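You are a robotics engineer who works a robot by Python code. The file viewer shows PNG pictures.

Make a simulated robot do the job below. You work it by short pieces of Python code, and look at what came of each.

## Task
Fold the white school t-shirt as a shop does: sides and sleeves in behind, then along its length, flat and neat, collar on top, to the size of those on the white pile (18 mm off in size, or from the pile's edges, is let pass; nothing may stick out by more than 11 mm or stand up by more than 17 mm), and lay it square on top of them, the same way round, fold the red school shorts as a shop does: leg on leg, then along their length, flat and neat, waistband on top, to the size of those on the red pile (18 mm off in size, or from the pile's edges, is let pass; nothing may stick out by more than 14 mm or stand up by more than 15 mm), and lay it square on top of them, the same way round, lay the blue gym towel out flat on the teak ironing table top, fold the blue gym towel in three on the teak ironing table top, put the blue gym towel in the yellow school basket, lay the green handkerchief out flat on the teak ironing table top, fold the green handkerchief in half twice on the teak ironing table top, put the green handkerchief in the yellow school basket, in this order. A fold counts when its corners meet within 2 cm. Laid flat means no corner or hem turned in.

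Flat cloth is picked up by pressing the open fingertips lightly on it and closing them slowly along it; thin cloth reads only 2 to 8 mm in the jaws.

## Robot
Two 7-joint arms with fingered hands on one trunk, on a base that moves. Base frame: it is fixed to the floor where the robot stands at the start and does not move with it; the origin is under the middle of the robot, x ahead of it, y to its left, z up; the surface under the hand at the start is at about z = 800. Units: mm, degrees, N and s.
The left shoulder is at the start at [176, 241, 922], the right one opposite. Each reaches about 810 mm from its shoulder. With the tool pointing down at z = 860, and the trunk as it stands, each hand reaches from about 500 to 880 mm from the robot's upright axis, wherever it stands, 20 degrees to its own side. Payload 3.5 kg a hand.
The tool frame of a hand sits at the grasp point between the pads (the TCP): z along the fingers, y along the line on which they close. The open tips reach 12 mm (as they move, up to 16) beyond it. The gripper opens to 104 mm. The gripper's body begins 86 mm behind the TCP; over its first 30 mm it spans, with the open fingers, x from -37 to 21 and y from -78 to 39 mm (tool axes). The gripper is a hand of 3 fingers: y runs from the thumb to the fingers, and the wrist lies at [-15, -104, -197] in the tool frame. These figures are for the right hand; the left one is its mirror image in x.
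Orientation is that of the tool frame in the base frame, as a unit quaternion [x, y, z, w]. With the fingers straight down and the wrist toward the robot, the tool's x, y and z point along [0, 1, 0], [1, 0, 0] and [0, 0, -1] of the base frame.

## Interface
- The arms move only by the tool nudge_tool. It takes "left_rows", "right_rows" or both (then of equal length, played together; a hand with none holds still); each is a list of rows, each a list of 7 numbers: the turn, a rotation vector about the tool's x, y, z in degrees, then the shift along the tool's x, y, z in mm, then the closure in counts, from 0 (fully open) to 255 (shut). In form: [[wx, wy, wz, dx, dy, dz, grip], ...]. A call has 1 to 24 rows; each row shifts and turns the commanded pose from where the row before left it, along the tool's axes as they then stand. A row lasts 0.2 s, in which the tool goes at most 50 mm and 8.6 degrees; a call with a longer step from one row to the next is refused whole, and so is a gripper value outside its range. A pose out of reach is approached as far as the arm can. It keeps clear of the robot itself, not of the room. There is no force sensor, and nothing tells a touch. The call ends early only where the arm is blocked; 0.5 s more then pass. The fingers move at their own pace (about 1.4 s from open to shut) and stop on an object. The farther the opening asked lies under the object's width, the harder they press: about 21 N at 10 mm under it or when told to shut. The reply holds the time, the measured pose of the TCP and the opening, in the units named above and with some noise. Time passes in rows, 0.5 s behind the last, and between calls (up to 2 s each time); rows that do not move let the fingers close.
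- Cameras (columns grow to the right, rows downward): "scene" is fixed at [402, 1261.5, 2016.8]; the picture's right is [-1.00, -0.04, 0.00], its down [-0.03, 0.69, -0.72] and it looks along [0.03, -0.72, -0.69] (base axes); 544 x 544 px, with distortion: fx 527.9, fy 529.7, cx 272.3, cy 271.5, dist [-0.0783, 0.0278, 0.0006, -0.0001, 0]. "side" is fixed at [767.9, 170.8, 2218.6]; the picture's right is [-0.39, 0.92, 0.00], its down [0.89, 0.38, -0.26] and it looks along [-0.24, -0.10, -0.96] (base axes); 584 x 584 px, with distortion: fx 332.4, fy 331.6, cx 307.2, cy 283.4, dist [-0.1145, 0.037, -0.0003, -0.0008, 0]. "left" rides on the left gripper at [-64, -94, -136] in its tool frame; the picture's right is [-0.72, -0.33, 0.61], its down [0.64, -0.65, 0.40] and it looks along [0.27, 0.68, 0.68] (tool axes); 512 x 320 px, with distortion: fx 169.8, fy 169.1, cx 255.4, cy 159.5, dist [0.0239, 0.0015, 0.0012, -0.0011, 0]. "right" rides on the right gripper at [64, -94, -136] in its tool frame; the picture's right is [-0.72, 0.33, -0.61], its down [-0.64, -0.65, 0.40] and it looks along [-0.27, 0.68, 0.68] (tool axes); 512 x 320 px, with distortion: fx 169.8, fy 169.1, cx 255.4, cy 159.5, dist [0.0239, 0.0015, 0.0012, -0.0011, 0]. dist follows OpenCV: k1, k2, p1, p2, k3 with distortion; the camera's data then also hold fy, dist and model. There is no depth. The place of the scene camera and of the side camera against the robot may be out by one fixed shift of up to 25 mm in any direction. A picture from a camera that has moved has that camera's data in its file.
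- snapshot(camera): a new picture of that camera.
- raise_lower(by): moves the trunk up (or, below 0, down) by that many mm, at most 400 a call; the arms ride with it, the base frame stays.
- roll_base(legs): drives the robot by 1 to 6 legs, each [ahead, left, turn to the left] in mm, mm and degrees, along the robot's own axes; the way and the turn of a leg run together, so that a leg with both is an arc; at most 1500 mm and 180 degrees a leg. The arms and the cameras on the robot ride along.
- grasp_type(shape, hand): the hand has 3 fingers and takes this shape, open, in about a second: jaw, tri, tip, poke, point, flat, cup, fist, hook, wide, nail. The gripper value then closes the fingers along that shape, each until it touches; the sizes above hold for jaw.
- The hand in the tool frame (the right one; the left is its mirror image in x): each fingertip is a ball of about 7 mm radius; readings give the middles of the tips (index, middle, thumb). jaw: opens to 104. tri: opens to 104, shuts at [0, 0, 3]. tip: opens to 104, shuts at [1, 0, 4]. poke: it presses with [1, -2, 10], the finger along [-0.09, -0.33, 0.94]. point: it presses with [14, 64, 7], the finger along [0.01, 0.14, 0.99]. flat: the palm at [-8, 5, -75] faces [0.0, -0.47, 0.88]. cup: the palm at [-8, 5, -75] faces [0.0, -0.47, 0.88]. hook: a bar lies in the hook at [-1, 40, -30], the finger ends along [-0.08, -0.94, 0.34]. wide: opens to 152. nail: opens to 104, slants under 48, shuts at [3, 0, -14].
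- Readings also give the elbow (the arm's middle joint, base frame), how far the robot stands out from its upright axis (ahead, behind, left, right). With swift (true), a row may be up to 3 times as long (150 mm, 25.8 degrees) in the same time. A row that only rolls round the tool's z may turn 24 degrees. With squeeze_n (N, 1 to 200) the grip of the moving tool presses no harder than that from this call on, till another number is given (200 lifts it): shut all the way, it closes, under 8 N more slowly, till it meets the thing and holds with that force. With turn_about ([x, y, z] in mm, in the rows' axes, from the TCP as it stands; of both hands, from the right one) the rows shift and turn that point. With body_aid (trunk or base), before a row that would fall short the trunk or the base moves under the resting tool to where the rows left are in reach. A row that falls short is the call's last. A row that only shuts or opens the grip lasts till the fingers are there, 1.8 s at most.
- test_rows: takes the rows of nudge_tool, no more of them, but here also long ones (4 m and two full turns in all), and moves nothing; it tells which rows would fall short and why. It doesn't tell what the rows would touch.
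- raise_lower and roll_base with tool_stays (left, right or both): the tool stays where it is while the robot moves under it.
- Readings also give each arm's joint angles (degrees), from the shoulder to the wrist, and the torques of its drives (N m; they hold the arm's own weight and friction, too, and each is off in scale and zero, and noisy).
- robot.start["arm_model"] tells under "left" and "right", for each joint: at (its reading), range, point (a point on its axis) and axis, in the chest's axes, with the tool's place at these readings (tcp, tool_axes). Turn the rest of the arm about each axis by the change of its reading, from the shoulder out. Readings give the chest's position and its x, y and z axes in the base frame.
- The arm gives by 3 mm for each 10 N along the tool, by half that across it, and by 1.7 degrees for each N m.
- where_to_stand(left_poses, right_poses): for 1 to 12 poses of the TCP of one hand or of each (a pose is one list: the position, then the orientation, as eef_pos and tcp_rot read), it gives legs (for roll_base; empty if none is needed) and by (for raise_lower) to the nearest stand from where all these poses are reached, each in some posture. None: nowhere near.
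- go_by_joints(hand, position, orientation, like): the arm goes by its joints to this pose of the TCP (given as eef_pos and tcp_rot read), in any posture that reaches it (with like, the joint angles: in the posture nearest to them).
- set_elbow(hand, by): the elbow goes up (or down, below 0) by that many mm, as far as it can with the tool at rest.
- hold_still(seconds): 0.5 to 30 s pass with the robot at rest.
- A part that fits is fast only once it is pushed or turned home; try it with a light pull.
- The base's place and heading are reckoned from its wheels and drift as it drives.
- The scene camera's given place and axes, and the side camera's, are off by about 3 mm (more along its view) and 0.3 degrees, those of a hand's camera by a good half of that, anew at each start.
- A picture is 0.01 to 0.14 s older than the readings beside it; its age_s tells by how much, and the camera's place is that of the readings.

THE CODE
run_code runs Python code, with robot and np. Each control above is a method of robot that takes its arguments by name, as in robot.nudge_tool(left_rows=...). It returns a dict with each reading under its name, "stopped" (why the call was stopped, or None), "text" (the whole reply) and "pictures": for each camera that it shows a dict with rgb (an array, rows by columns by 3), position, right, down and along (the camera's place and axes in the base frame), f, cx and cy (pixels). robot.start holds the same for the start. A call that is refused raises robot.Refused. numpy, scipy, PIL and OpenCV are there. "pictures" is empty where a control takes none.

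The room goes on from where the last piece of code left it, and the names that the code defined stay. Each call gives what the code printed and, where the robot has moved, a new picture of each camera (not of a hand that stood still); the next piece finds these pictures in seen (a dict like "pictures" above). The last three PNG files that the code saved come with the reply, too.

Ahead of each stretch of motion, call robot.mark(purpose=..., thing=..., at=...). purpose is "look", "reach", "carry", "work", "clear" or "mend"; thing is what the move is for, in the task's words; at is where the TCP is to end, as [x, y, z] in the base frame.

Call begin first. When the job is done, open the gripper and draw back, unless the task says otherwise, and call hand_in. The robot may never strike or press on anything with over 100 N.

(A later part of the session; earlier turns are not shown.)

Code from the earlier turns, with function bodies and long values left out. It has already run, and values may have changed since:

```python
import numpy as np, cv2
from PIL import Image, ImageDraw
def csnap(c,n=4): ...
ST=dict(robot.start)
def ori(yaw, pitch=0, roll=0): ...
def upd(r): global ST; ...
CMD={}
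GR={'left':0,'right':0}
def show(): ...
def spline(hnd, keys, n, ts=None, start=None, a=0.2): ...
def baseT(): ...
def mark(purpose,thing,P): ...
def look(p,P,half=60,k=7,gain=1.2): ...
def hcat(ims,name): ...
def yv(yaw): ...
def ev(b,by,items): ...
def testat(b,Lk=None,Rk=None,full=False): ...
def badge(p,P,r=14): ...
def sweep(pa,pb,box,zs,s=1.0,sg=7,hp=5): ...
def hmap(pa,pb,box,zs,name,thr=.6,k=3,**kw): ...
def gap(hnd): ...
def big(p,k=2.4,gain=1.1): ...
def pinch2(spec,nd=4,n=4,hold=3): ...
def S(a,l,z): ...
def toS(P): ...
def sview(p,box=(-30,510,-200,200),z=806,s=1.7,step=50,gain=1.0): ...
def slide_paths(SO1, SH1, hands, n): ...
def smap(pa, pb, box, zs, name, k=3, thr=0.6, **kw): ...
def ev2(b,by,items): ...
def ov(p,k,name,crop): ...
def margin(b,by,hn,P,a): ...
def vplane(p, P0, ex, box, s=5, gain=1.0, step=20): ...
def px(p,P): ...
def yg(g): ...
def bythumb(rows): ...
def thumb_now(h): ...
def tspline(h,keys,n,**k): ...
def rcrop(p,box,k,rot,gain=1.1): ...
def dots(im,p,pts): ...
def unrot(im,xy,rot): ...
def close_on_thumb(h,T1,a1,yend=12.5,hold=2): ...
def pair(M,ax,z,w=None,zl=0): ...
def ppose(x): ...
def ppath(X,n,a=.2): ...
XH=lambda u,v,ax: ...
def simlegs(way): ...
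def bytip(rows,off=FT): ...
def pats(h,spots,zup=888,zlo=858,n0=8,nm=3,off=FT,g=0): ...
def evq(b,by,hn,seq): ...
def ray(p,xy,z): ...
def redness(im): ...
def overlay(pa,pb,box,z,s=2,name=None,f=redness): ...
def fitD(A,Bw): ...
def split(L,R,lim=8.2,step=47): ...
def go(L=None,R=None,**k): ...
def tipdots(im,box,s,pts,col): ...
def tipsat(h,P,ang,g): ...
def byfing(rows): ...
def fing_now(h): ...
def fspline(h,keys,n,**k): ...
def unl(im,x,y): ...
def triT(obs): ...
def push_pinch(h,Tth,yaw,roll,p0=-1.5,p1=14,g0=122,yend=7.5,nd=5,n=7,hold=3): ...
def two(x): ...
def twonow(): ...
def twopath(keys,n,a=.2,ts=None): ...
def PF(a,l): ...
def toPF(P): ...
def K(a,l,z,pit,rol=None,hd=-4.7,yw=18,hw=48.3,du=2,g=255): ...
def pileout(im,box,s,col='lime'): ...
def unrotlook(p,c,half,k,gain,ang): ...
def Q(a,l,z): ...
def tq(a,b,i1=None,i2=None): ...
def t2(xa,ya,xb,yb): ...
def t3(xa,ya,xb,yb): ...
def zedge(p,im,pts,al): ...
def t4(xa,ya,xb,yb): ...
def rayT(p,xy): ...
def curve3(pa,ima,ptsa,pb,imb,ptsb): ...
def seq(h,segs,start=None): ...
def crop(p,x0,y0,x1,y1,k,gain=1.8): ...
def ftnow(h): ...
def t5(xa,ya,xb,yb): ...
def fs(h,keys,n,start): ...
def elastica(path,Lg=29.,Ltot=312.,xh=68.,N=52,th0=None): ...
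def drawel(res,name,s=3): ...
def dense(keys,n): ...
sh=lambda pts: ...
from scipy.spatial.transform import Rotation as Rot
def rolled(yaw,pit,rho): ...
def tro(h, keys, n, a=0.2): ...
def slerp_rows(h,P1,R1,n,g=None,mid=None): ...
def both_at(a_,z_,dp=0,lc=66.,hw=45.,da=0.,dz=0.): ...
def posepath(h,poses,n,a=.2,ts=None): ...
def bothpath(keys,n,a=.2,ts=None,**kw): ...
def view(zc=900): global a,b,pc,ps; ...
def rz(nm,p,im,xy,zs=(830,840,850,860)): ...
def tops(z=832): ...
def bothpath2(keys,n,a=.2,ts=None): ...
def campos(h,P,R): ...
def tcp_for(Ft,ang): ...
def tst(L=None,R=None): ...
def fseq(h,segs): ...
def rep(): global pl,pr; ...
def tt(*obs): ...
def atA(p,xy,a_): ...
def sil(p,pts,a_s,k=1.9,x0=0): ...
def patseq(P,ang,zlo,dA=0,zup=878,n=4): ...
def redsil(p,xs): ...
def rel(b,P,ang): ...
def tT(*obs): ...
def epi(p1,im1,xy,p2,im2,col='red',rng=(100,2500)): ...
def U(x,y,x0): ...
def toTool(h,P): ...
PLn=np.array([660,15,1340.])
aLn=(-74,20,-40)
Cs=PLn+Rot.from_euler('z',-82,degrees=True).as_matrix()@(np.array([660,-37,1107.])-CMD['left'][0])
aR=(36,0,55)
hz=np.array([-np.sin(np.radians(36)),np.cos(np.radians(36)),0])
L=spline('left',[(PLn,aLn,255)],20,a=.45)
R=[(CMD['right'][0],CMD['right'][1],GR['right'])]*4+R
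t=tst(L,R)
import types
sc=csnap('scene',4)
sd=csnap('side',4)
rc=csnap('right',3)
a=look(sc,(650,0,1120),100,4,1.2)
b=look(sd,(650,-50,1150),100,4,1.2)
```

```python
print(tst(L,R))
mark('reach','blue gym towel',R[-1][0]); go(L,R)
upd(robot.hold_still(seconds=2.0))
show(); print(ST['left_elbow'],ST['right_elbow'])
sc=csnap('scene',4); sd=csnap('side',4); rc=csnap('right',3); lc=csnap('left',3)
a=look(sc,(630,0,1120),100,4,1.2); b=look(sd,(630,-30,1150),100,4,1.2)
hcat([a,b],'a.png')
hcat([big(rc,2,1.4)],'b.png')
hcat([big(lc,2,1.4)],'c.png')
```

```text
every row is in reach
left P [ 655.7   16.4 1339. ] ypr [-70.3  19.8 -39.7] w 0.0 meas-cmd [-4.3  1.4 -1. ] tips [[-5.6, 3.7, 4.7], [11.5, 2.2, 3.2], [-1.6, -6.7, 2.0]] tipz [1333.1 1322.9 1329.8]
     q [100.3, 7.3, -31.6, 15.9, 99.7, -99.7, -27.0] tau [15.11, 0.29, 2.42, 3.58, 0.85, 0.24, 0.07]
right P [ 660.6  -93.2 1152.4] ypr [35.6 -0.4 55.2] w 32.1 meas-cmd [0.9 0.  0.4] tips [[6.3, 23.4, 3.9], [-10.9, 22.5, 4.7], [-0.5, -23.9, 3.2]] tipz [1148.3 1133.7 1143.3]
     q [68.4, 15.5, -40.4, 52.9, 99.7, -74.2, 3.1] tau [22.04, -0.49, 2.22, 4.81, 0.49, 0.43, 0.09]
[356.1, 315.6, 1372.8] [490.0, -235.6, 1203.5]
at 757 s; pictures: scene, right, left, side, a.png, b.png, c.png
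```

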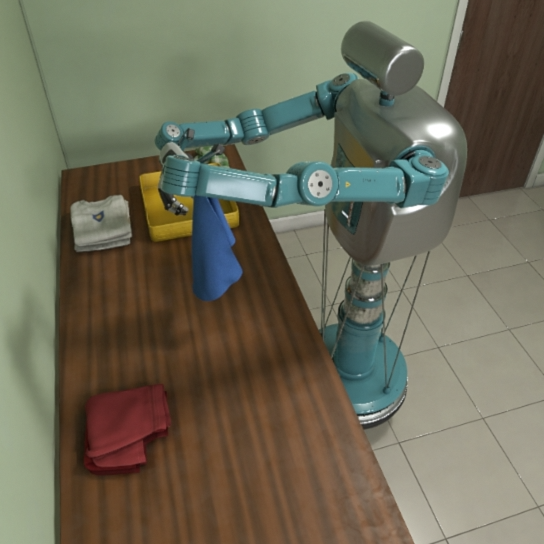

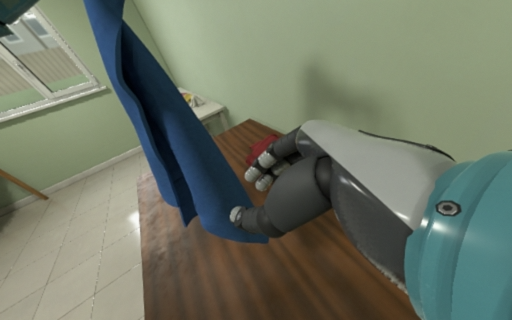

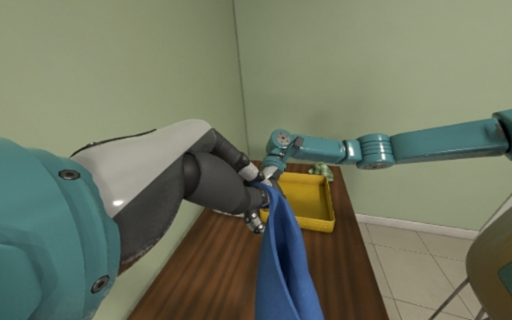

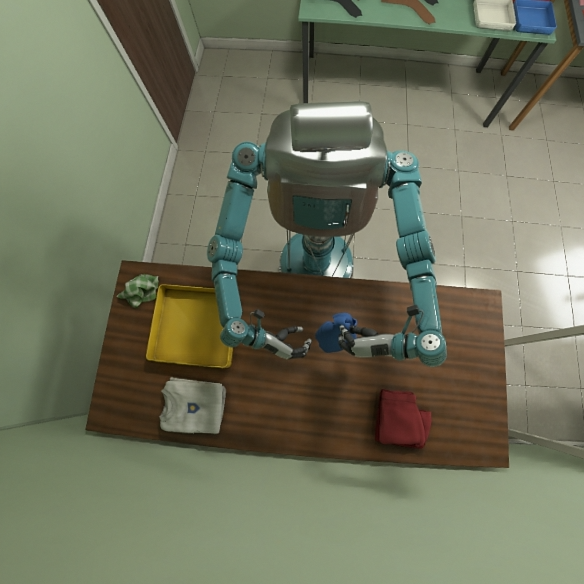

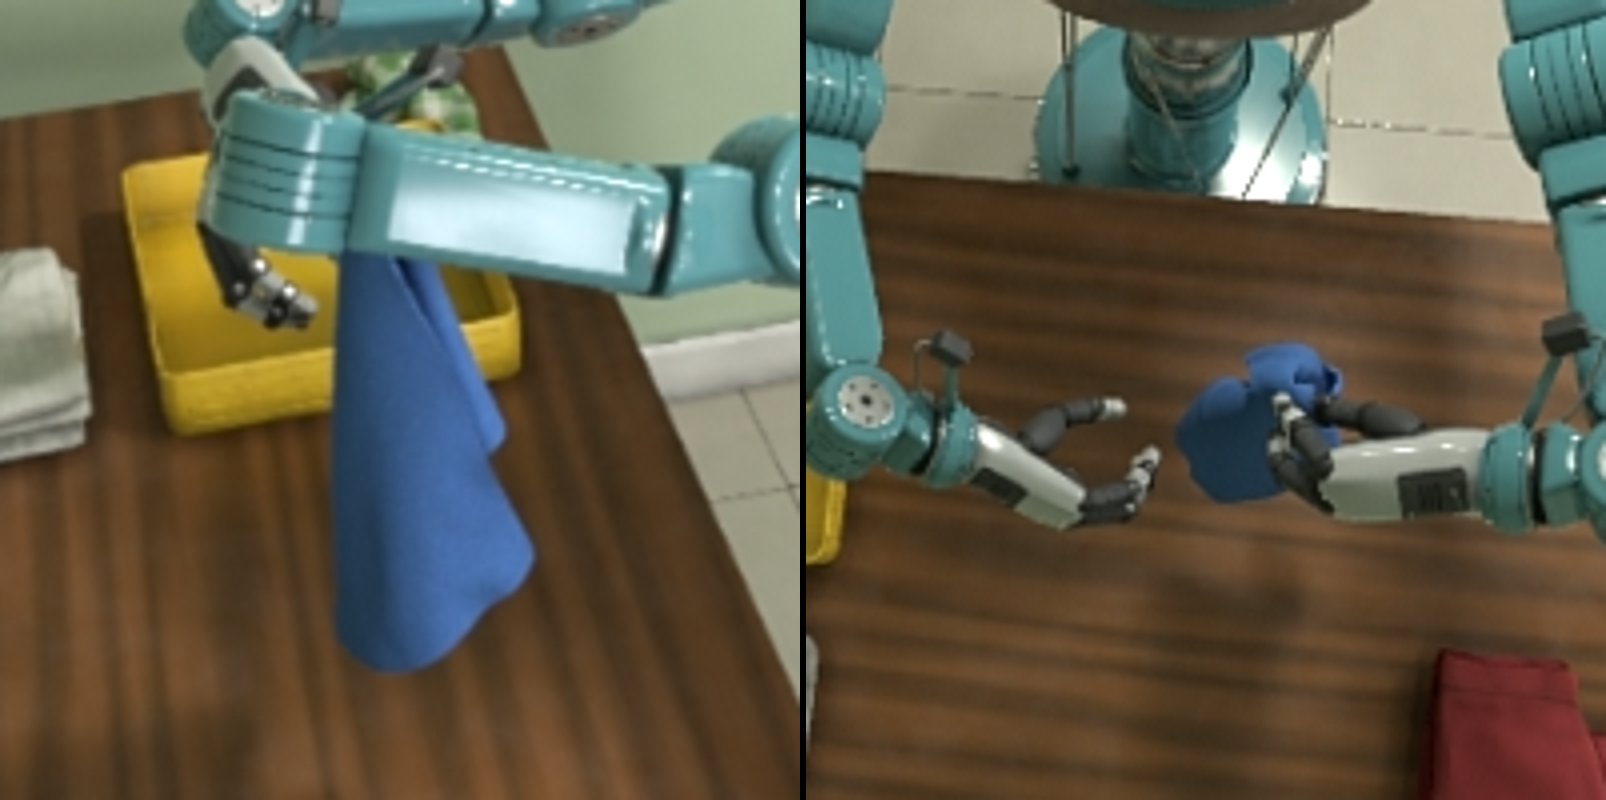

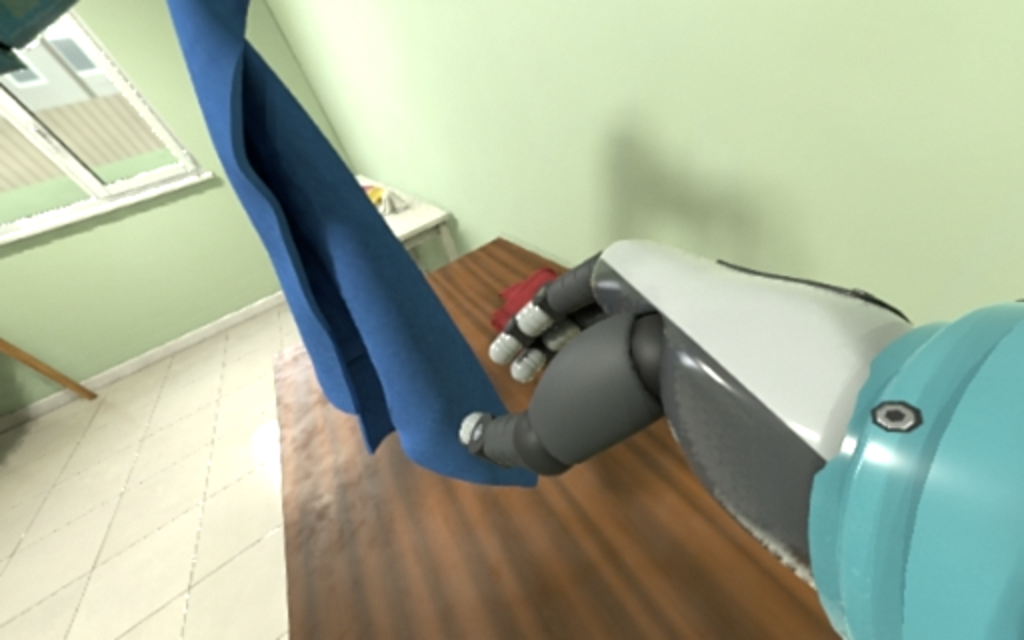

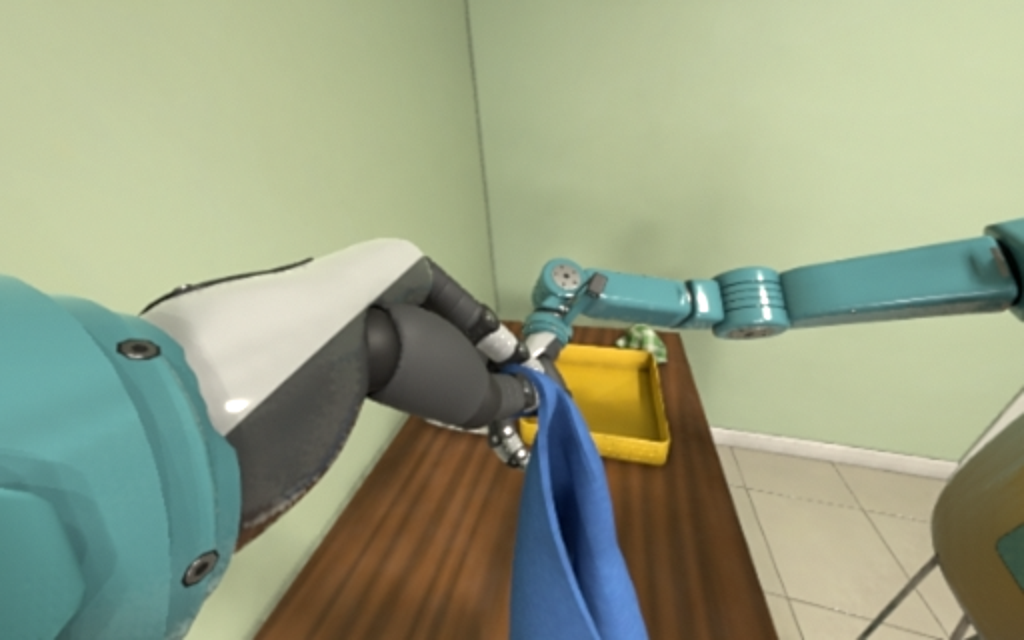

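```python
sc=csnap('scene',6); sd=csnap('side',6); rc=csnap('right',6); lc=csnap('left',4)
a=crop(rc,70,0,290,260,4,1.9); b=look(sc,(610,0,1080),55,8,1.5); 
hcat([a,b],'a.png')
c=look(sd,(630,0,1150),40,11,1.6); d=crop(lc,215,160,355,320,6,1.6)
hcat([c,d],'b.png')
print(a.info,b.info,c.info,d.info)
for nm,p,im in(('rc',rc,a),('sc',sc,b),('sd',sd,c)):
    x0,y0,k=im.info['map']; x,y=px(p,(595,-4,1107)); print(nm,(x+.5-x0)*k,(y+.5-y0)*k)
```

```text
{'map': (70, 0, 4)} {'map': (162, 188, 8)} {'map': (292, 287, 11)} {'map': (215, 160, 6)}
rc 477.8384429227722 823.0388241604013
sc 485.20284363304813 370.45069663171375
sd 433.7634189086948 358.0359932292851
at 757 s; pictures: a.png, b.png
```

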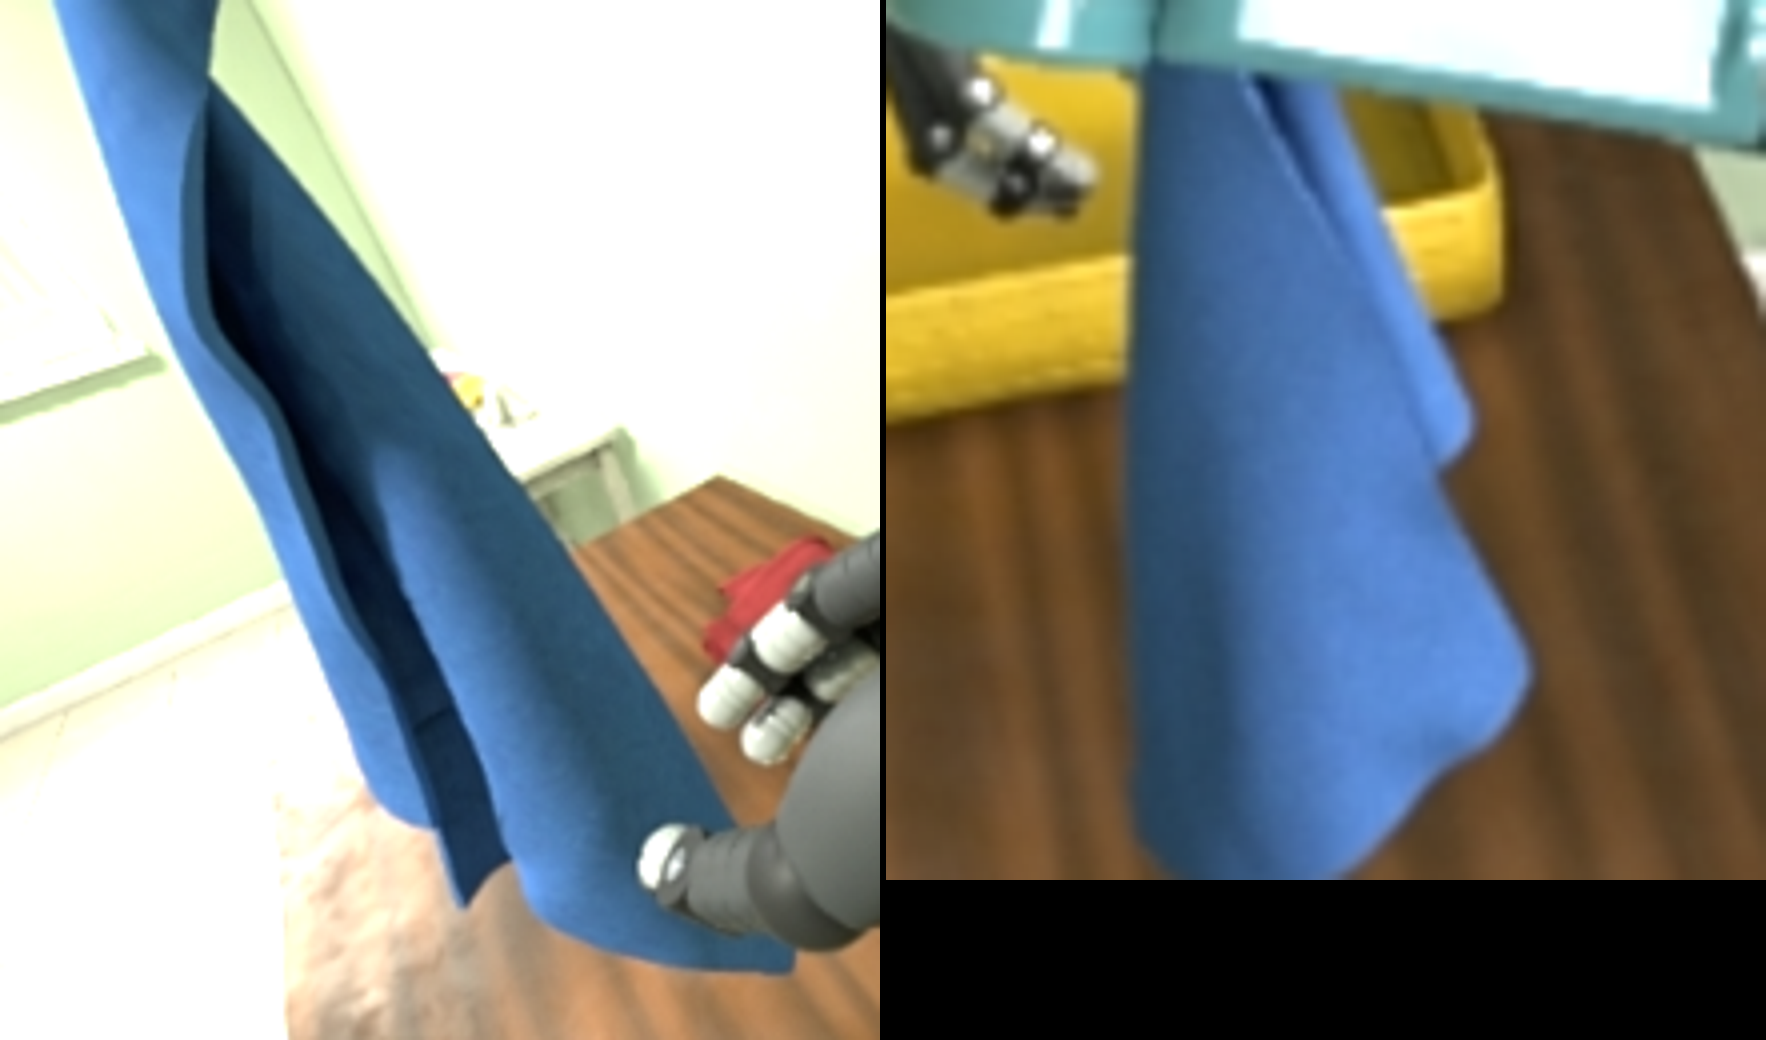

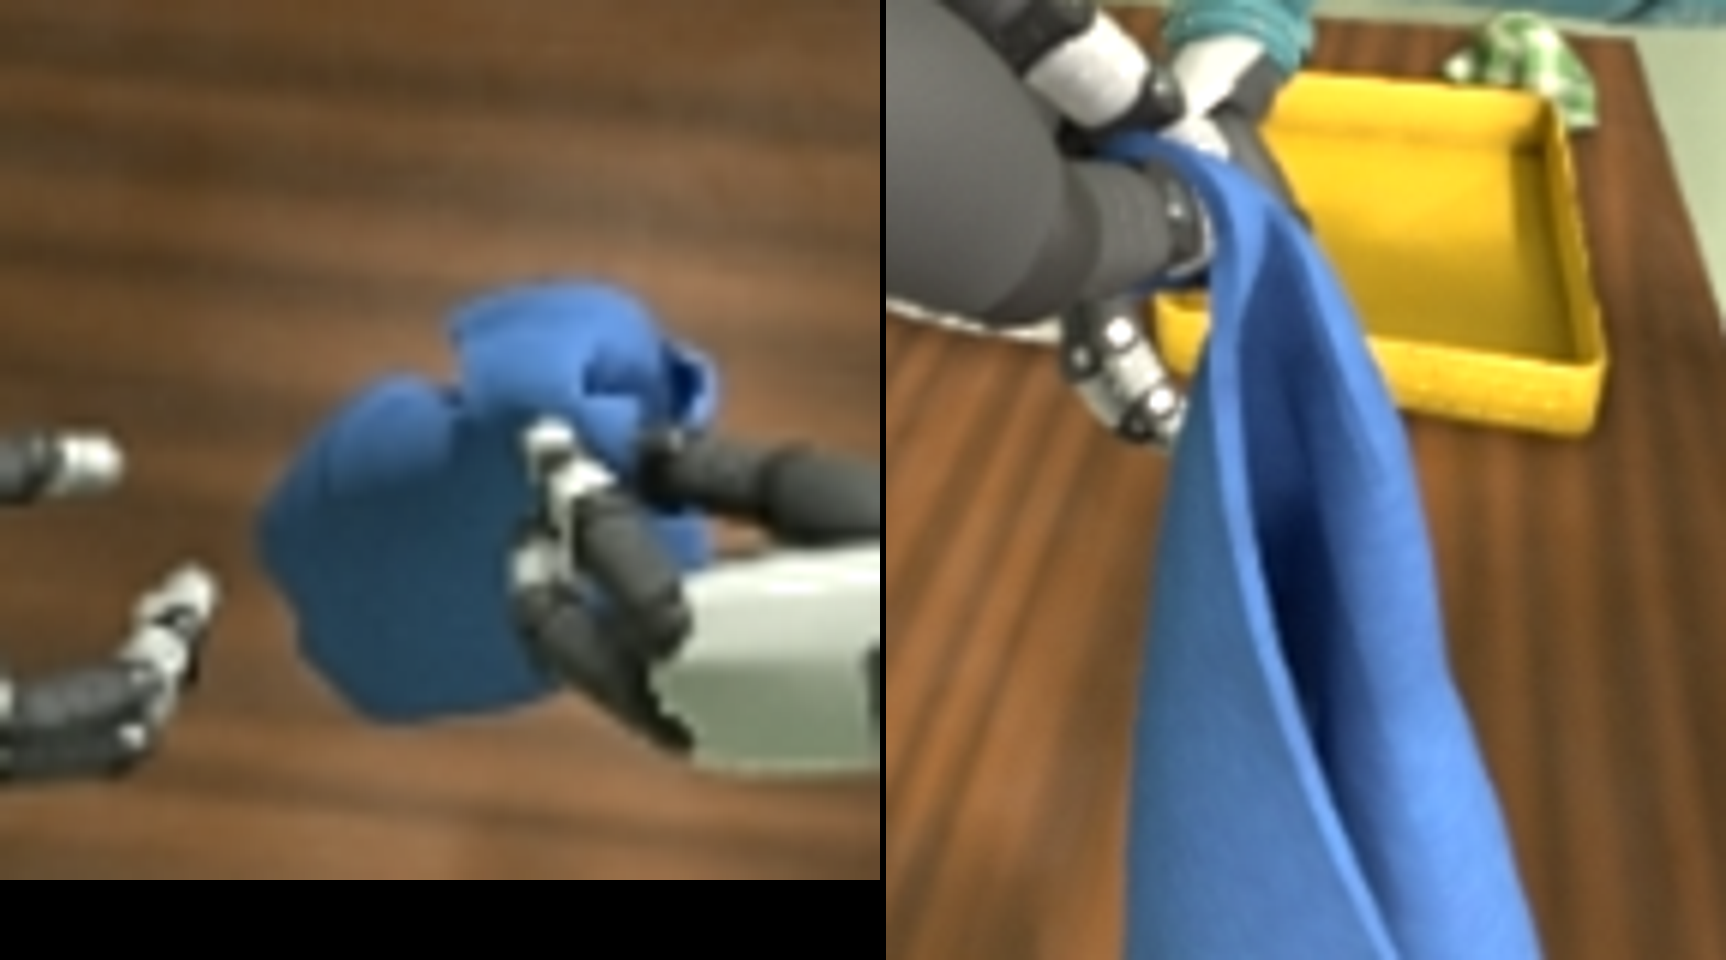

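```python
print(tT((rc,a,466,906),(sd,c,447,328)))
a2=crop(rc,70,0,290,260,4,1.9); c2=look(sd,(630,0,1150),40,11,1.6); b2=look(sc,(610,0,1080),55,8,1.5)
for xy,col in (((466,906),'red'),((512,858),'yellow'),((385,680),'lime'),((420,722),'magenta'),((262,410),'white')):
    epi(rc,a,xy,sd,c2,col); epi(rc,a,xy,sc,b2,col)
hcat([c2,b2],'a.png')
# is it still swinging?
for i in range(3):
    r_=csnap('right',1); print(r_.get('age_s'))
```

```text
([575.6, 1.5, 1069.2], [3.1, 3.1])
0.05
0.05
0.05
at 757 s; pictures: a.png
```

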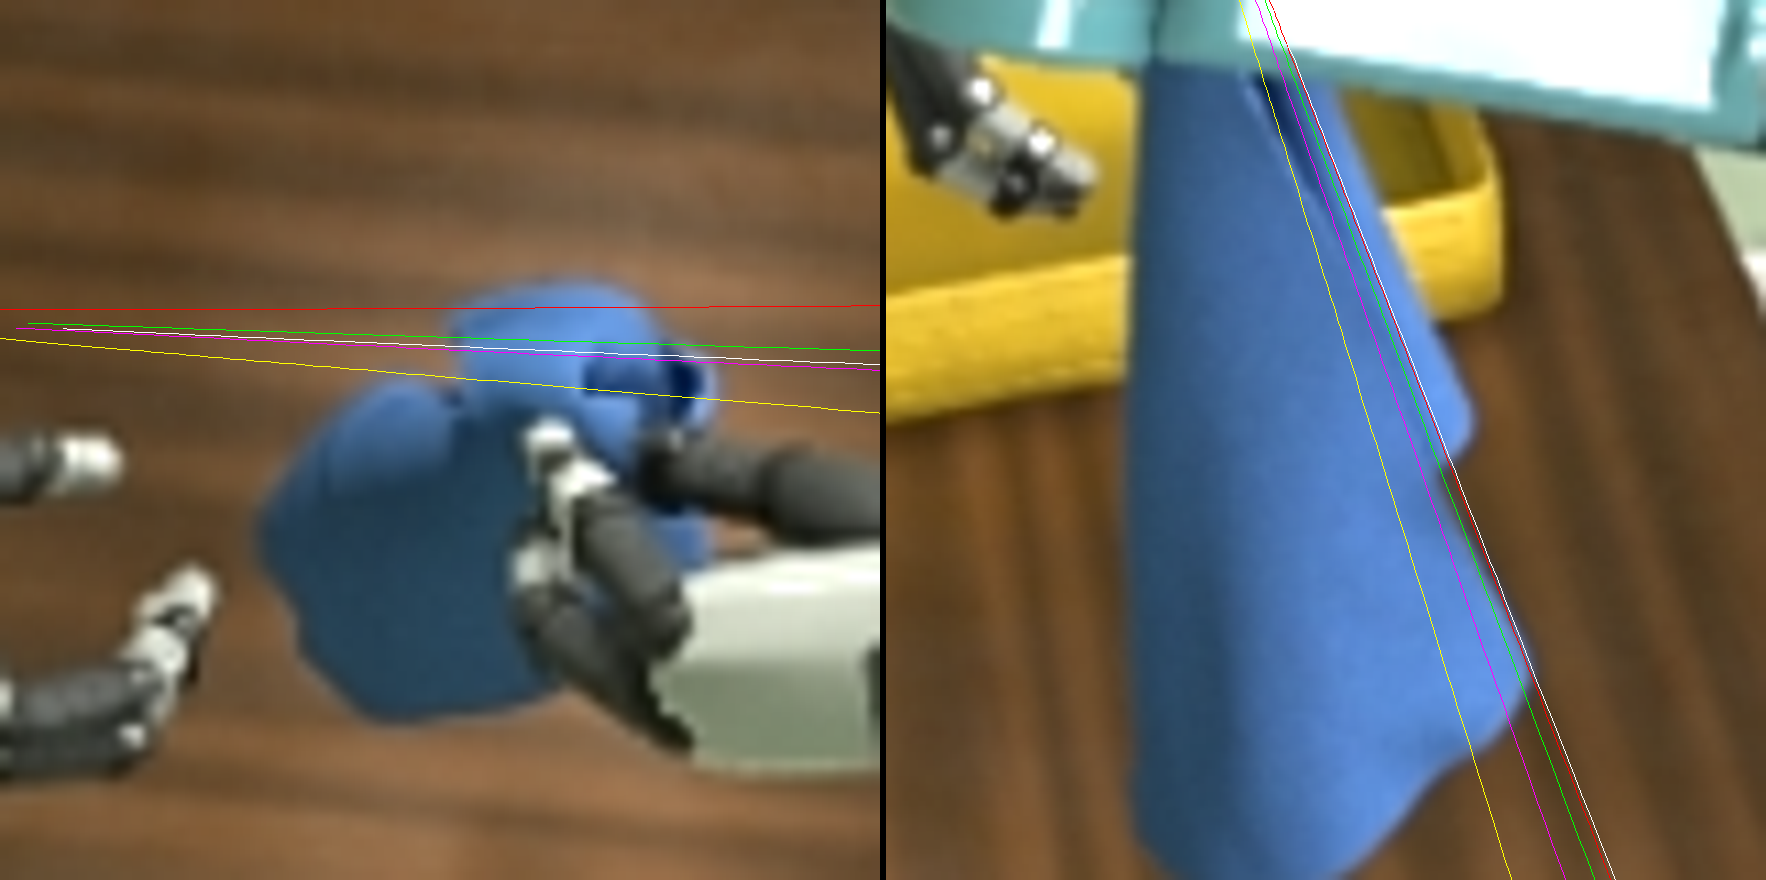

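```python
rc=csnap('right',10)
a=crop(rc,135,130,225,240,9,2.6)
g=np.asarray(rc['rgb'][130:240,135:225],float)[...,2]; g=np.clip((g/ 160.)**0.6*255,0,255).astype(np.uint8)
b=Image.fromarray(g).resize((90*9,110*9),Image.BICUBIC).convert('RGB')
hcat([a,b],'a.png')
```

```text
at 757 s; pictures: a.png
```

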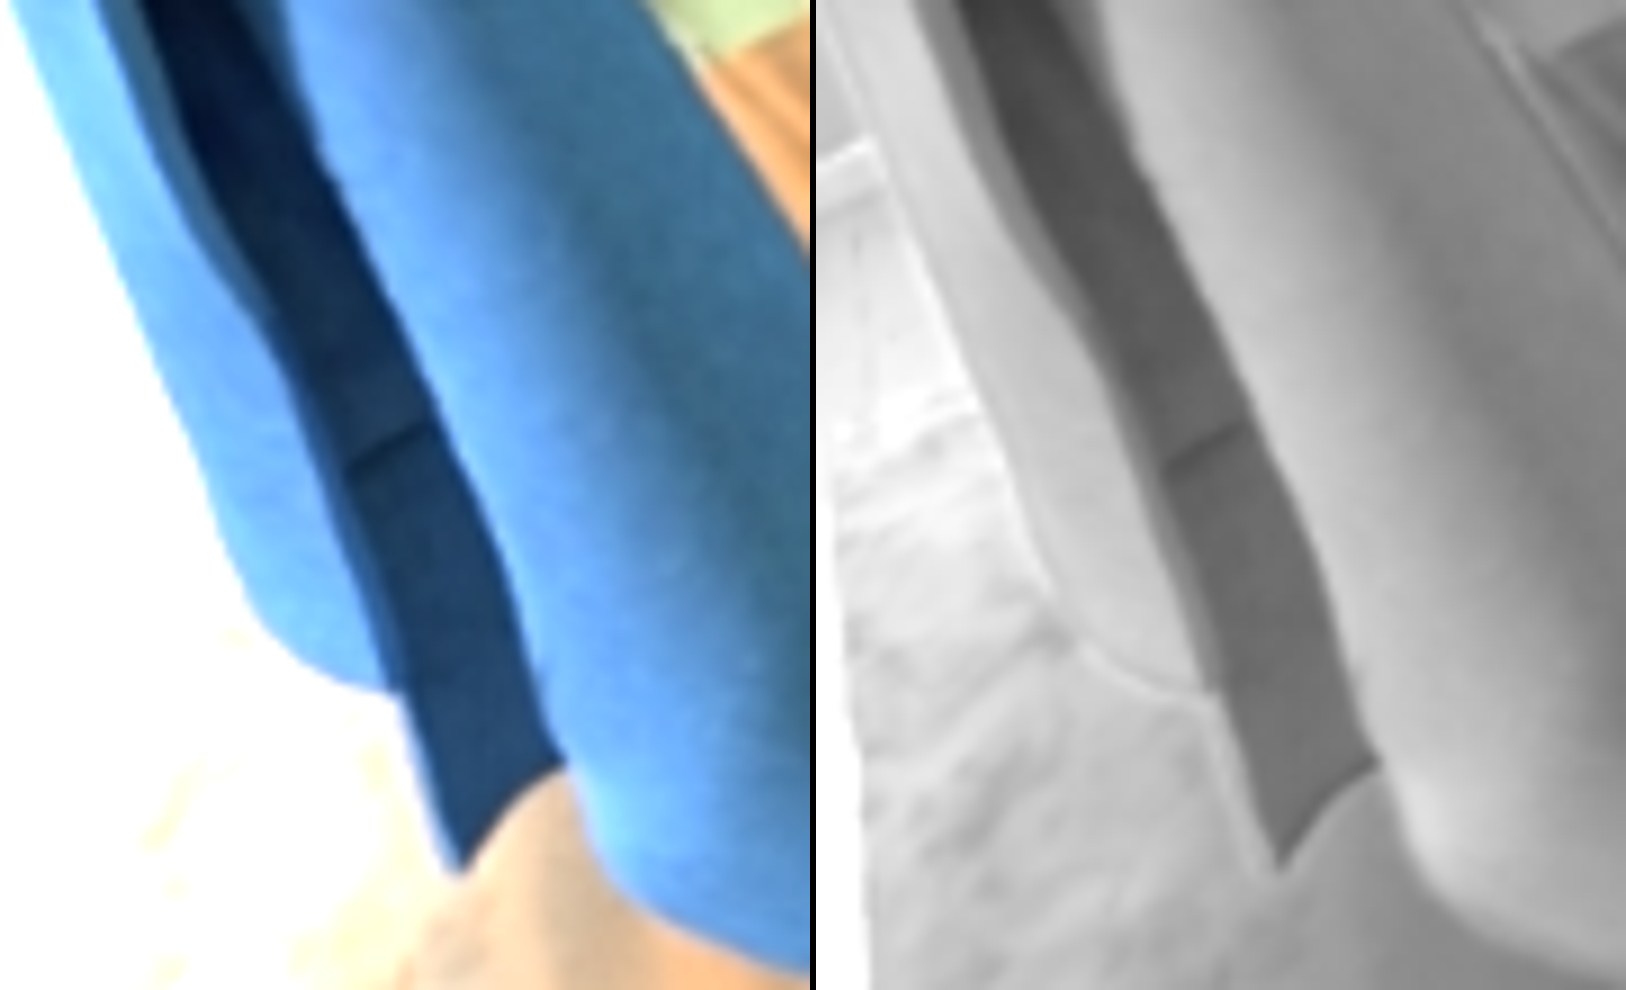

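```python
print('Cs',tT((rc,a,402,690),(sd,c,450,328)))
bsc=look(sc,(610,0,1080),55,8,1.5)
print('Cn',tT((rc,a,460,873),(sc,bsc,646,672)))
print('bulge',tT((rc,a,255,600),(sc,bsc,586,420)), tT((rc,a,255,600),(sd,c,570,284)))
c2=look(sd,(590,0,1110),24,18,1.7)
for xy,col in (((402,690),'red'),((255,600),'yellow'),((320,672),'white'),((345,472),'lime'),((430,428),'magenta'),((275,320),'cyan'),((590,860),'orange')):
    epi(rc,a,xy,sd,c2,col)
dr=ImageDraw.Draw(c2); x0,y0,k=c2.info['map']
for u in range(540,680,20):
  for v in range(-60,80,20):
    x,y=px(sd,(u,v,1105)); x=(x+.5-x0)*k; y=(y+.5-y0)*k; dr.ellipse([x-2,y-2,x+2,y+2],fill='white'); 
    if u%40==20 and v%40==0: dr.text((x+3,y),f'{u},{v}',fill='yellow')
c2.save('a.png')
print(campos('right',*CMD['right']))
```

```text
Cs ([585.0, 0.0, 1111.9], [1.2, 1.2])
Cn ([557.3, 56.1, 1012.9], [0.2, 0.2])
bulge ([568.9, 38.5, 1114.5], [1.0, 1.0]) ([569.6, 35.4, 1116.8], [1.0, 1.0])
[ 627.55763216 -208.90112191 1282.43212618]
at 757 s; pictures: a.png
```

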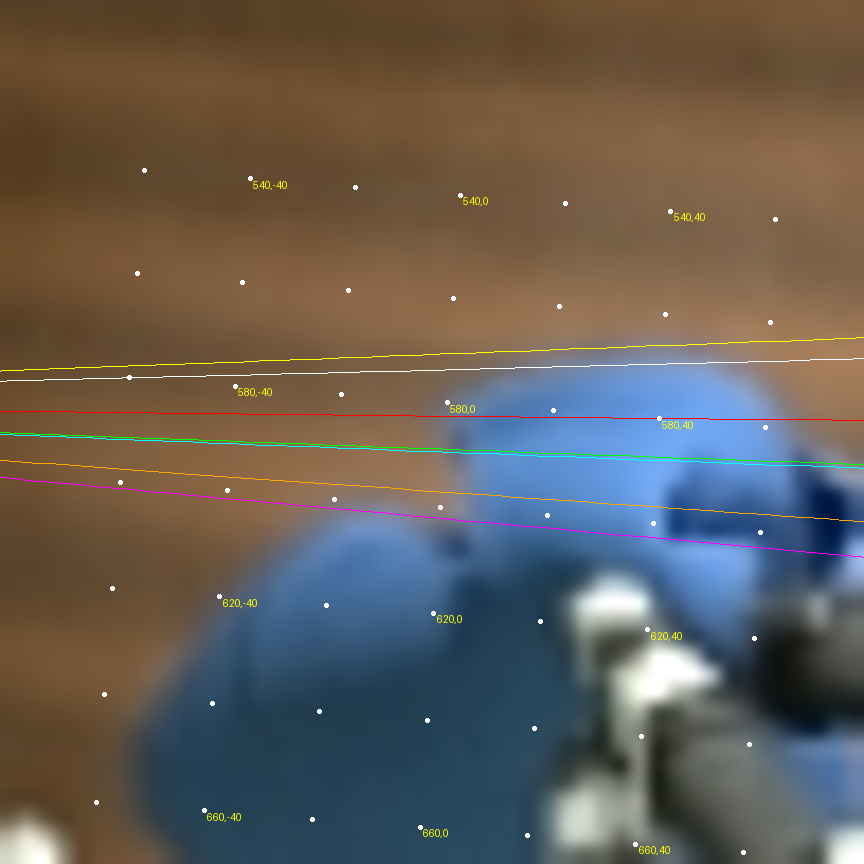

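```python
for ang in [(20,0,78),(20,0,70),(10,0,80),(20,-10,78)]:
    Pp=np.array([583,-33,1136.]); G=np.array([571,17,1133.])
    R=seq('right',[([((612,-70,1143),tuple((np.array(ang)*.7+np.array([36,0,55])*.3)),180),(Pp,ang,185)],8),([(G,ang,185)],4)])
    print(ang,tst(None,R)); print('  cam',campos('right',G,ori(*ang)).round())
```

```text
(20, 0, 78) every row is in reach
  cam [ 524. -128. 1224.]
(20, 0, 70) every row is in reach
  cam [ 519. -115. 1240.]
(10, 0, 80) every row is in reach
  cam [ 500. -120. 1220.]
(20, -10, 78) every row is in reach
  cam [ 552. -132. 1227.]
at 757 s; pictures: scene, side
```

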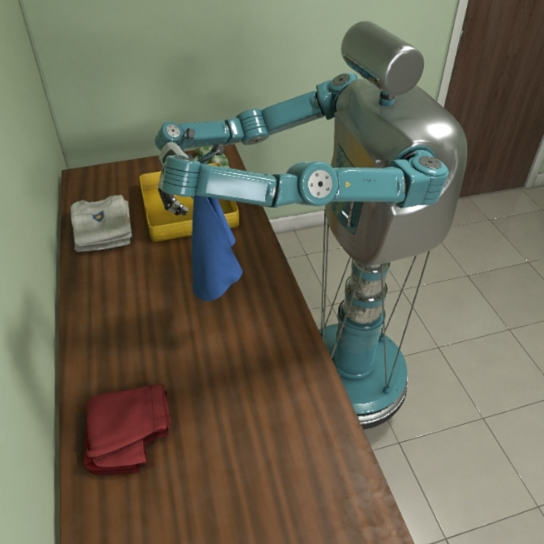

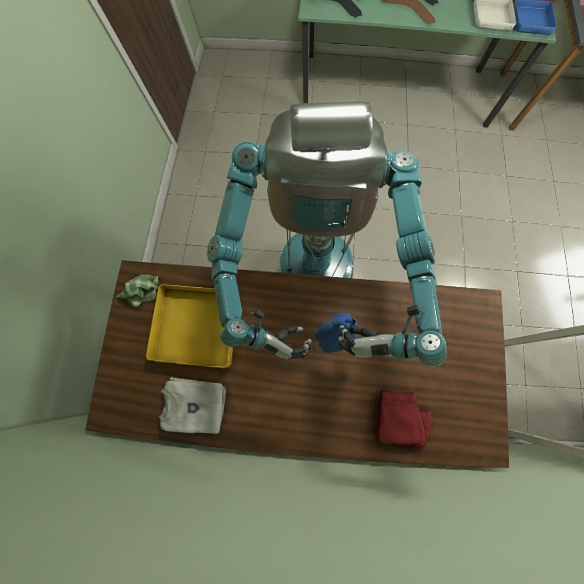

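```python
ang=(18,0,78); Pp=np.array([581,-33,1136.])
R=seq('right',[([((610,-72,1143),(23,0,71),180),(Pp,ang,185)],8)])
mark('reach','blue gym towel',Pp); go(None,R); show()
sc=csnap('scene',6); sd=csnap('side',6); rc=csnap('right',6)
a=crop(rc,130,100,300,290,5,2.0); c=look(sd,(590,0,1110),24,18,1.7)
hcat([a,c],'a.png')
for nm,p,im in(('rc',rc,a),('sd',sd,c)):
    x0,y0,k=im.info['map']; x,y=px(p,(585,0,1112)); print(nm,(x+.5-x0)*k,(y+.5-y0)*k)
```

```text
left P [ 655.6   16.3 1339.1] ypr [-70.2  19.9 -39.7] w 0.0 meas-cmd [-4.4  1.3 -0.9] tips [[-5.6, 3.7, 4.7], [11.5, 2.2, 3.2], [-1.6, -6.7, 2.0]] tipz [1333.2 1323.  1329.9]
     q [100.0, 7.5, -31.6, 16.6, 99.7, -99.6, -26.7] tau [15.29, 0.61, 2.9, 3.74, 0.83, 0.28, 0.03]
right P [ 581.7  -33.8 1136.6] ypr [17.5 -0.7 78.2] w 31.0 meas-cmd [ 0.7 -0.8  0.6] tips [[6.3, 20.8, 3.3], [-11.0, 22.0, 4.1], [0.0, -22.0, 3.2]] tipz [1135.  1117.9 1129. ]
     q [40.1, 23.7, -39.1, 93.9, 92.2, -41.3, 34.4] tau [16.47, -0.1, 2.77, 4.97, 0.32, 0.64, -0.01]
rc 582.5243678222477 507.47597499446414
sd 448.39317024940453 422.4782596642656
at 759 s; pictures: scene, right, side, a.png
```

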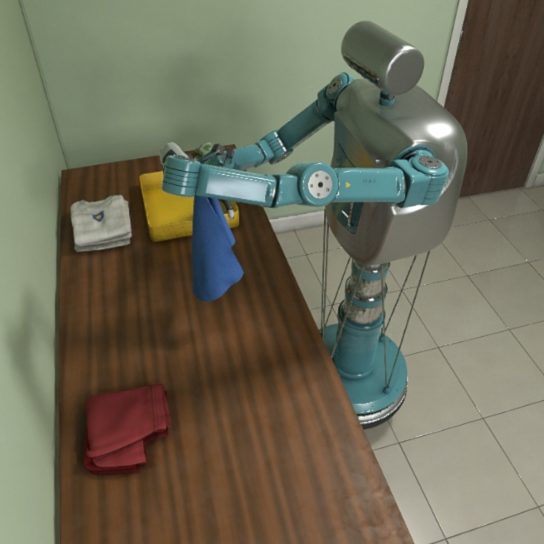

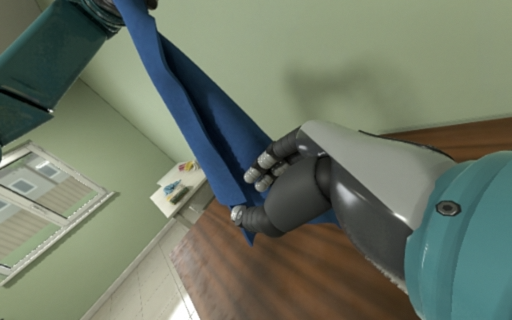

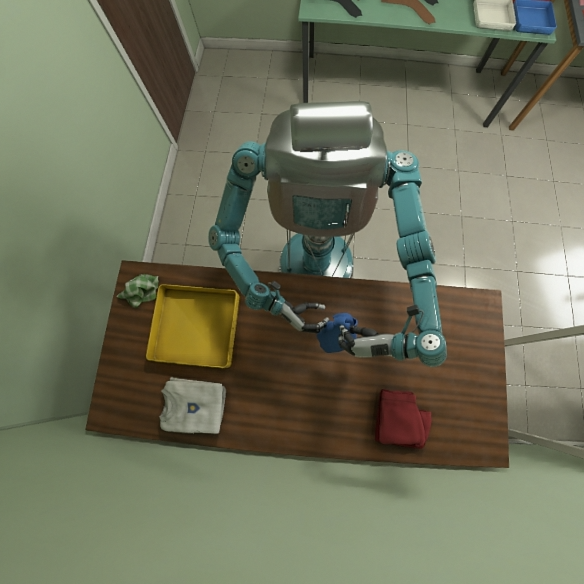

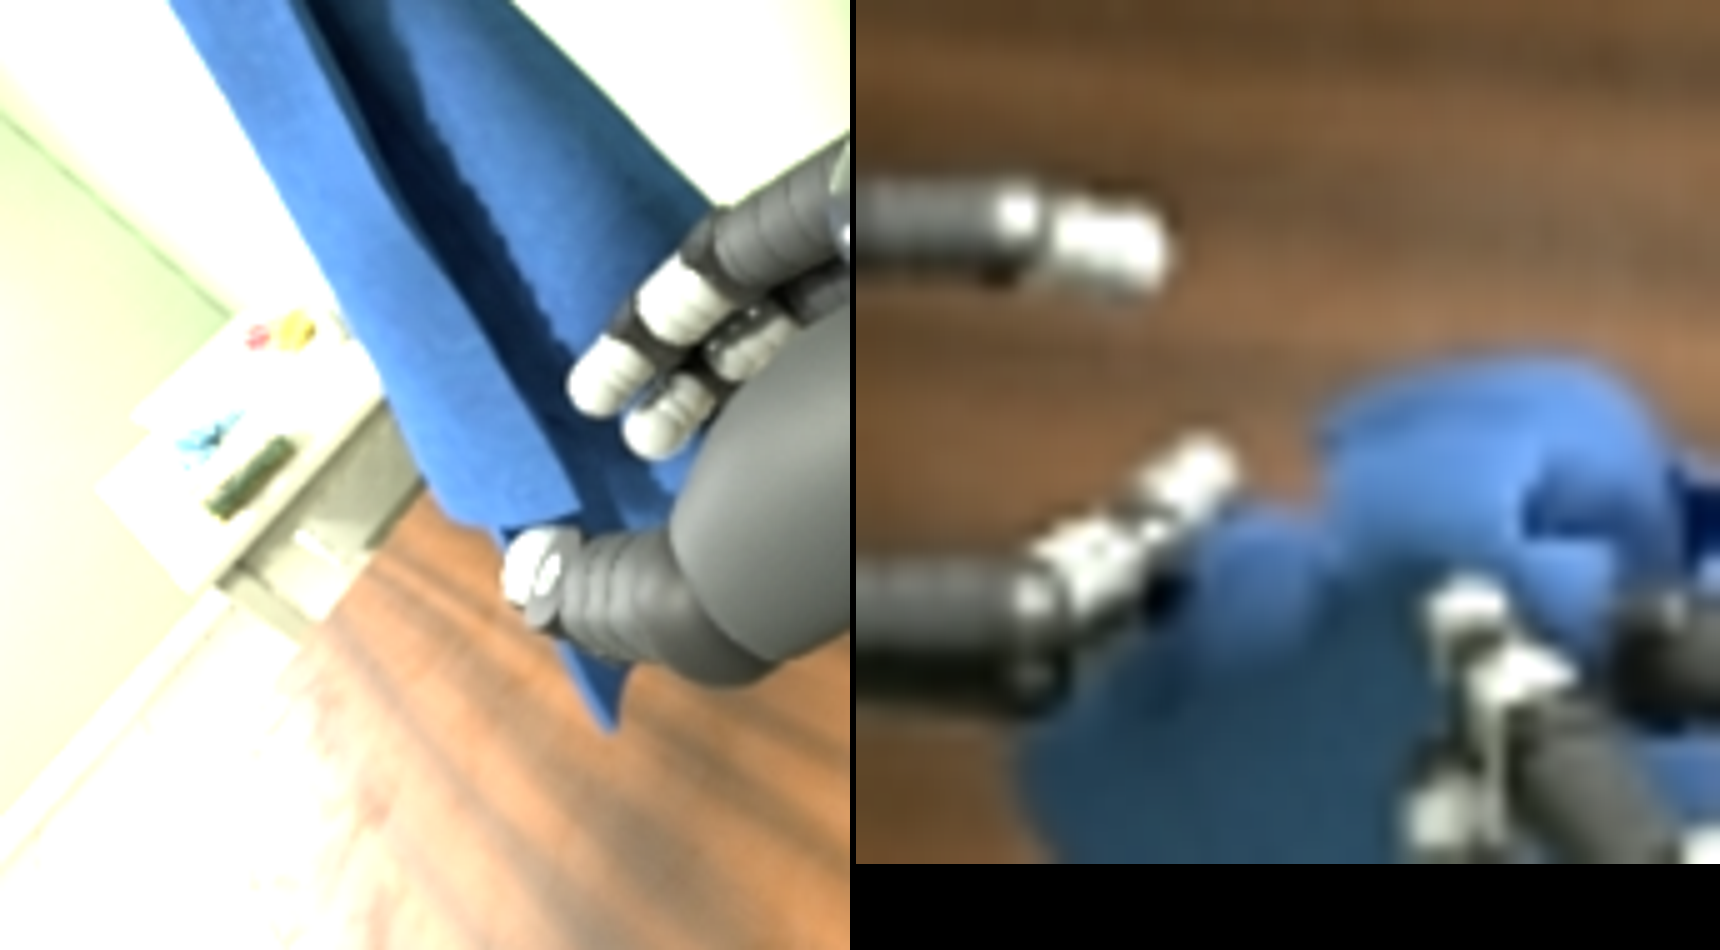

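```python
G=np.array([571,18,1135.]); G2=np.array([578,21,1135.])
R=seq('right',[([((578,-4,1136),ang,185),(G,ang,185)],5)])
R+=[(G+(G2-G)*t,ori(*ang),185+70*t) for t in(1/3,2/3,1)]; R+=[R[-1]]*3
mark('reach','blue gym towel',G2); go(None,R); show()
sc=csnap('scene',4); sd=csnap('side',4); rc=csnap('right',4)
a=crop(rc,130,100,300,290,5,2.0); c=look(sd,(590,0,1110),24,18,1.7)
hcat([a,c],'a.png')
```

```text
left P [ 655.6   16.4 1339. ] ypr [-70.2  19.9 -39.7] w 0.0 meas-cmd [-4.4  1.4 -1. ] tips [[-5.6, 3.7, 4.7], [11.5, 2.2, 3.2], [-1.6, -6.7, 2.0]] tipz [1333.1 1322.9 1329.8]
     q [100.0, 7.5, -31.6, 16.6, 99.7, -99.6, -26.7] tau [15.26, 0.39, 2.36, 4.01, 0.88, 0.25, 0.06]
right P [ 578.6   18.7 1135.4] ypr [18.  -0.1 78.1] w 0.0 meas-cmd [ 0.6 -2.3  0.4] tips [[6.0, 2.3, 4.3], [-10.5, 0.9, 4.1], [-0.6, -8.2, 2.7]] tipz [1133.4 1117.3 1127.3]
     q [42.1, 17.5, -43.6, 91.9, 84.1, -37.9, 40.1] tau [16.35, -0.89, 2.51, 5.55, 0.21, 0.82, 0.05]
at 762 s; pictures: scene, right, side, a.png
```

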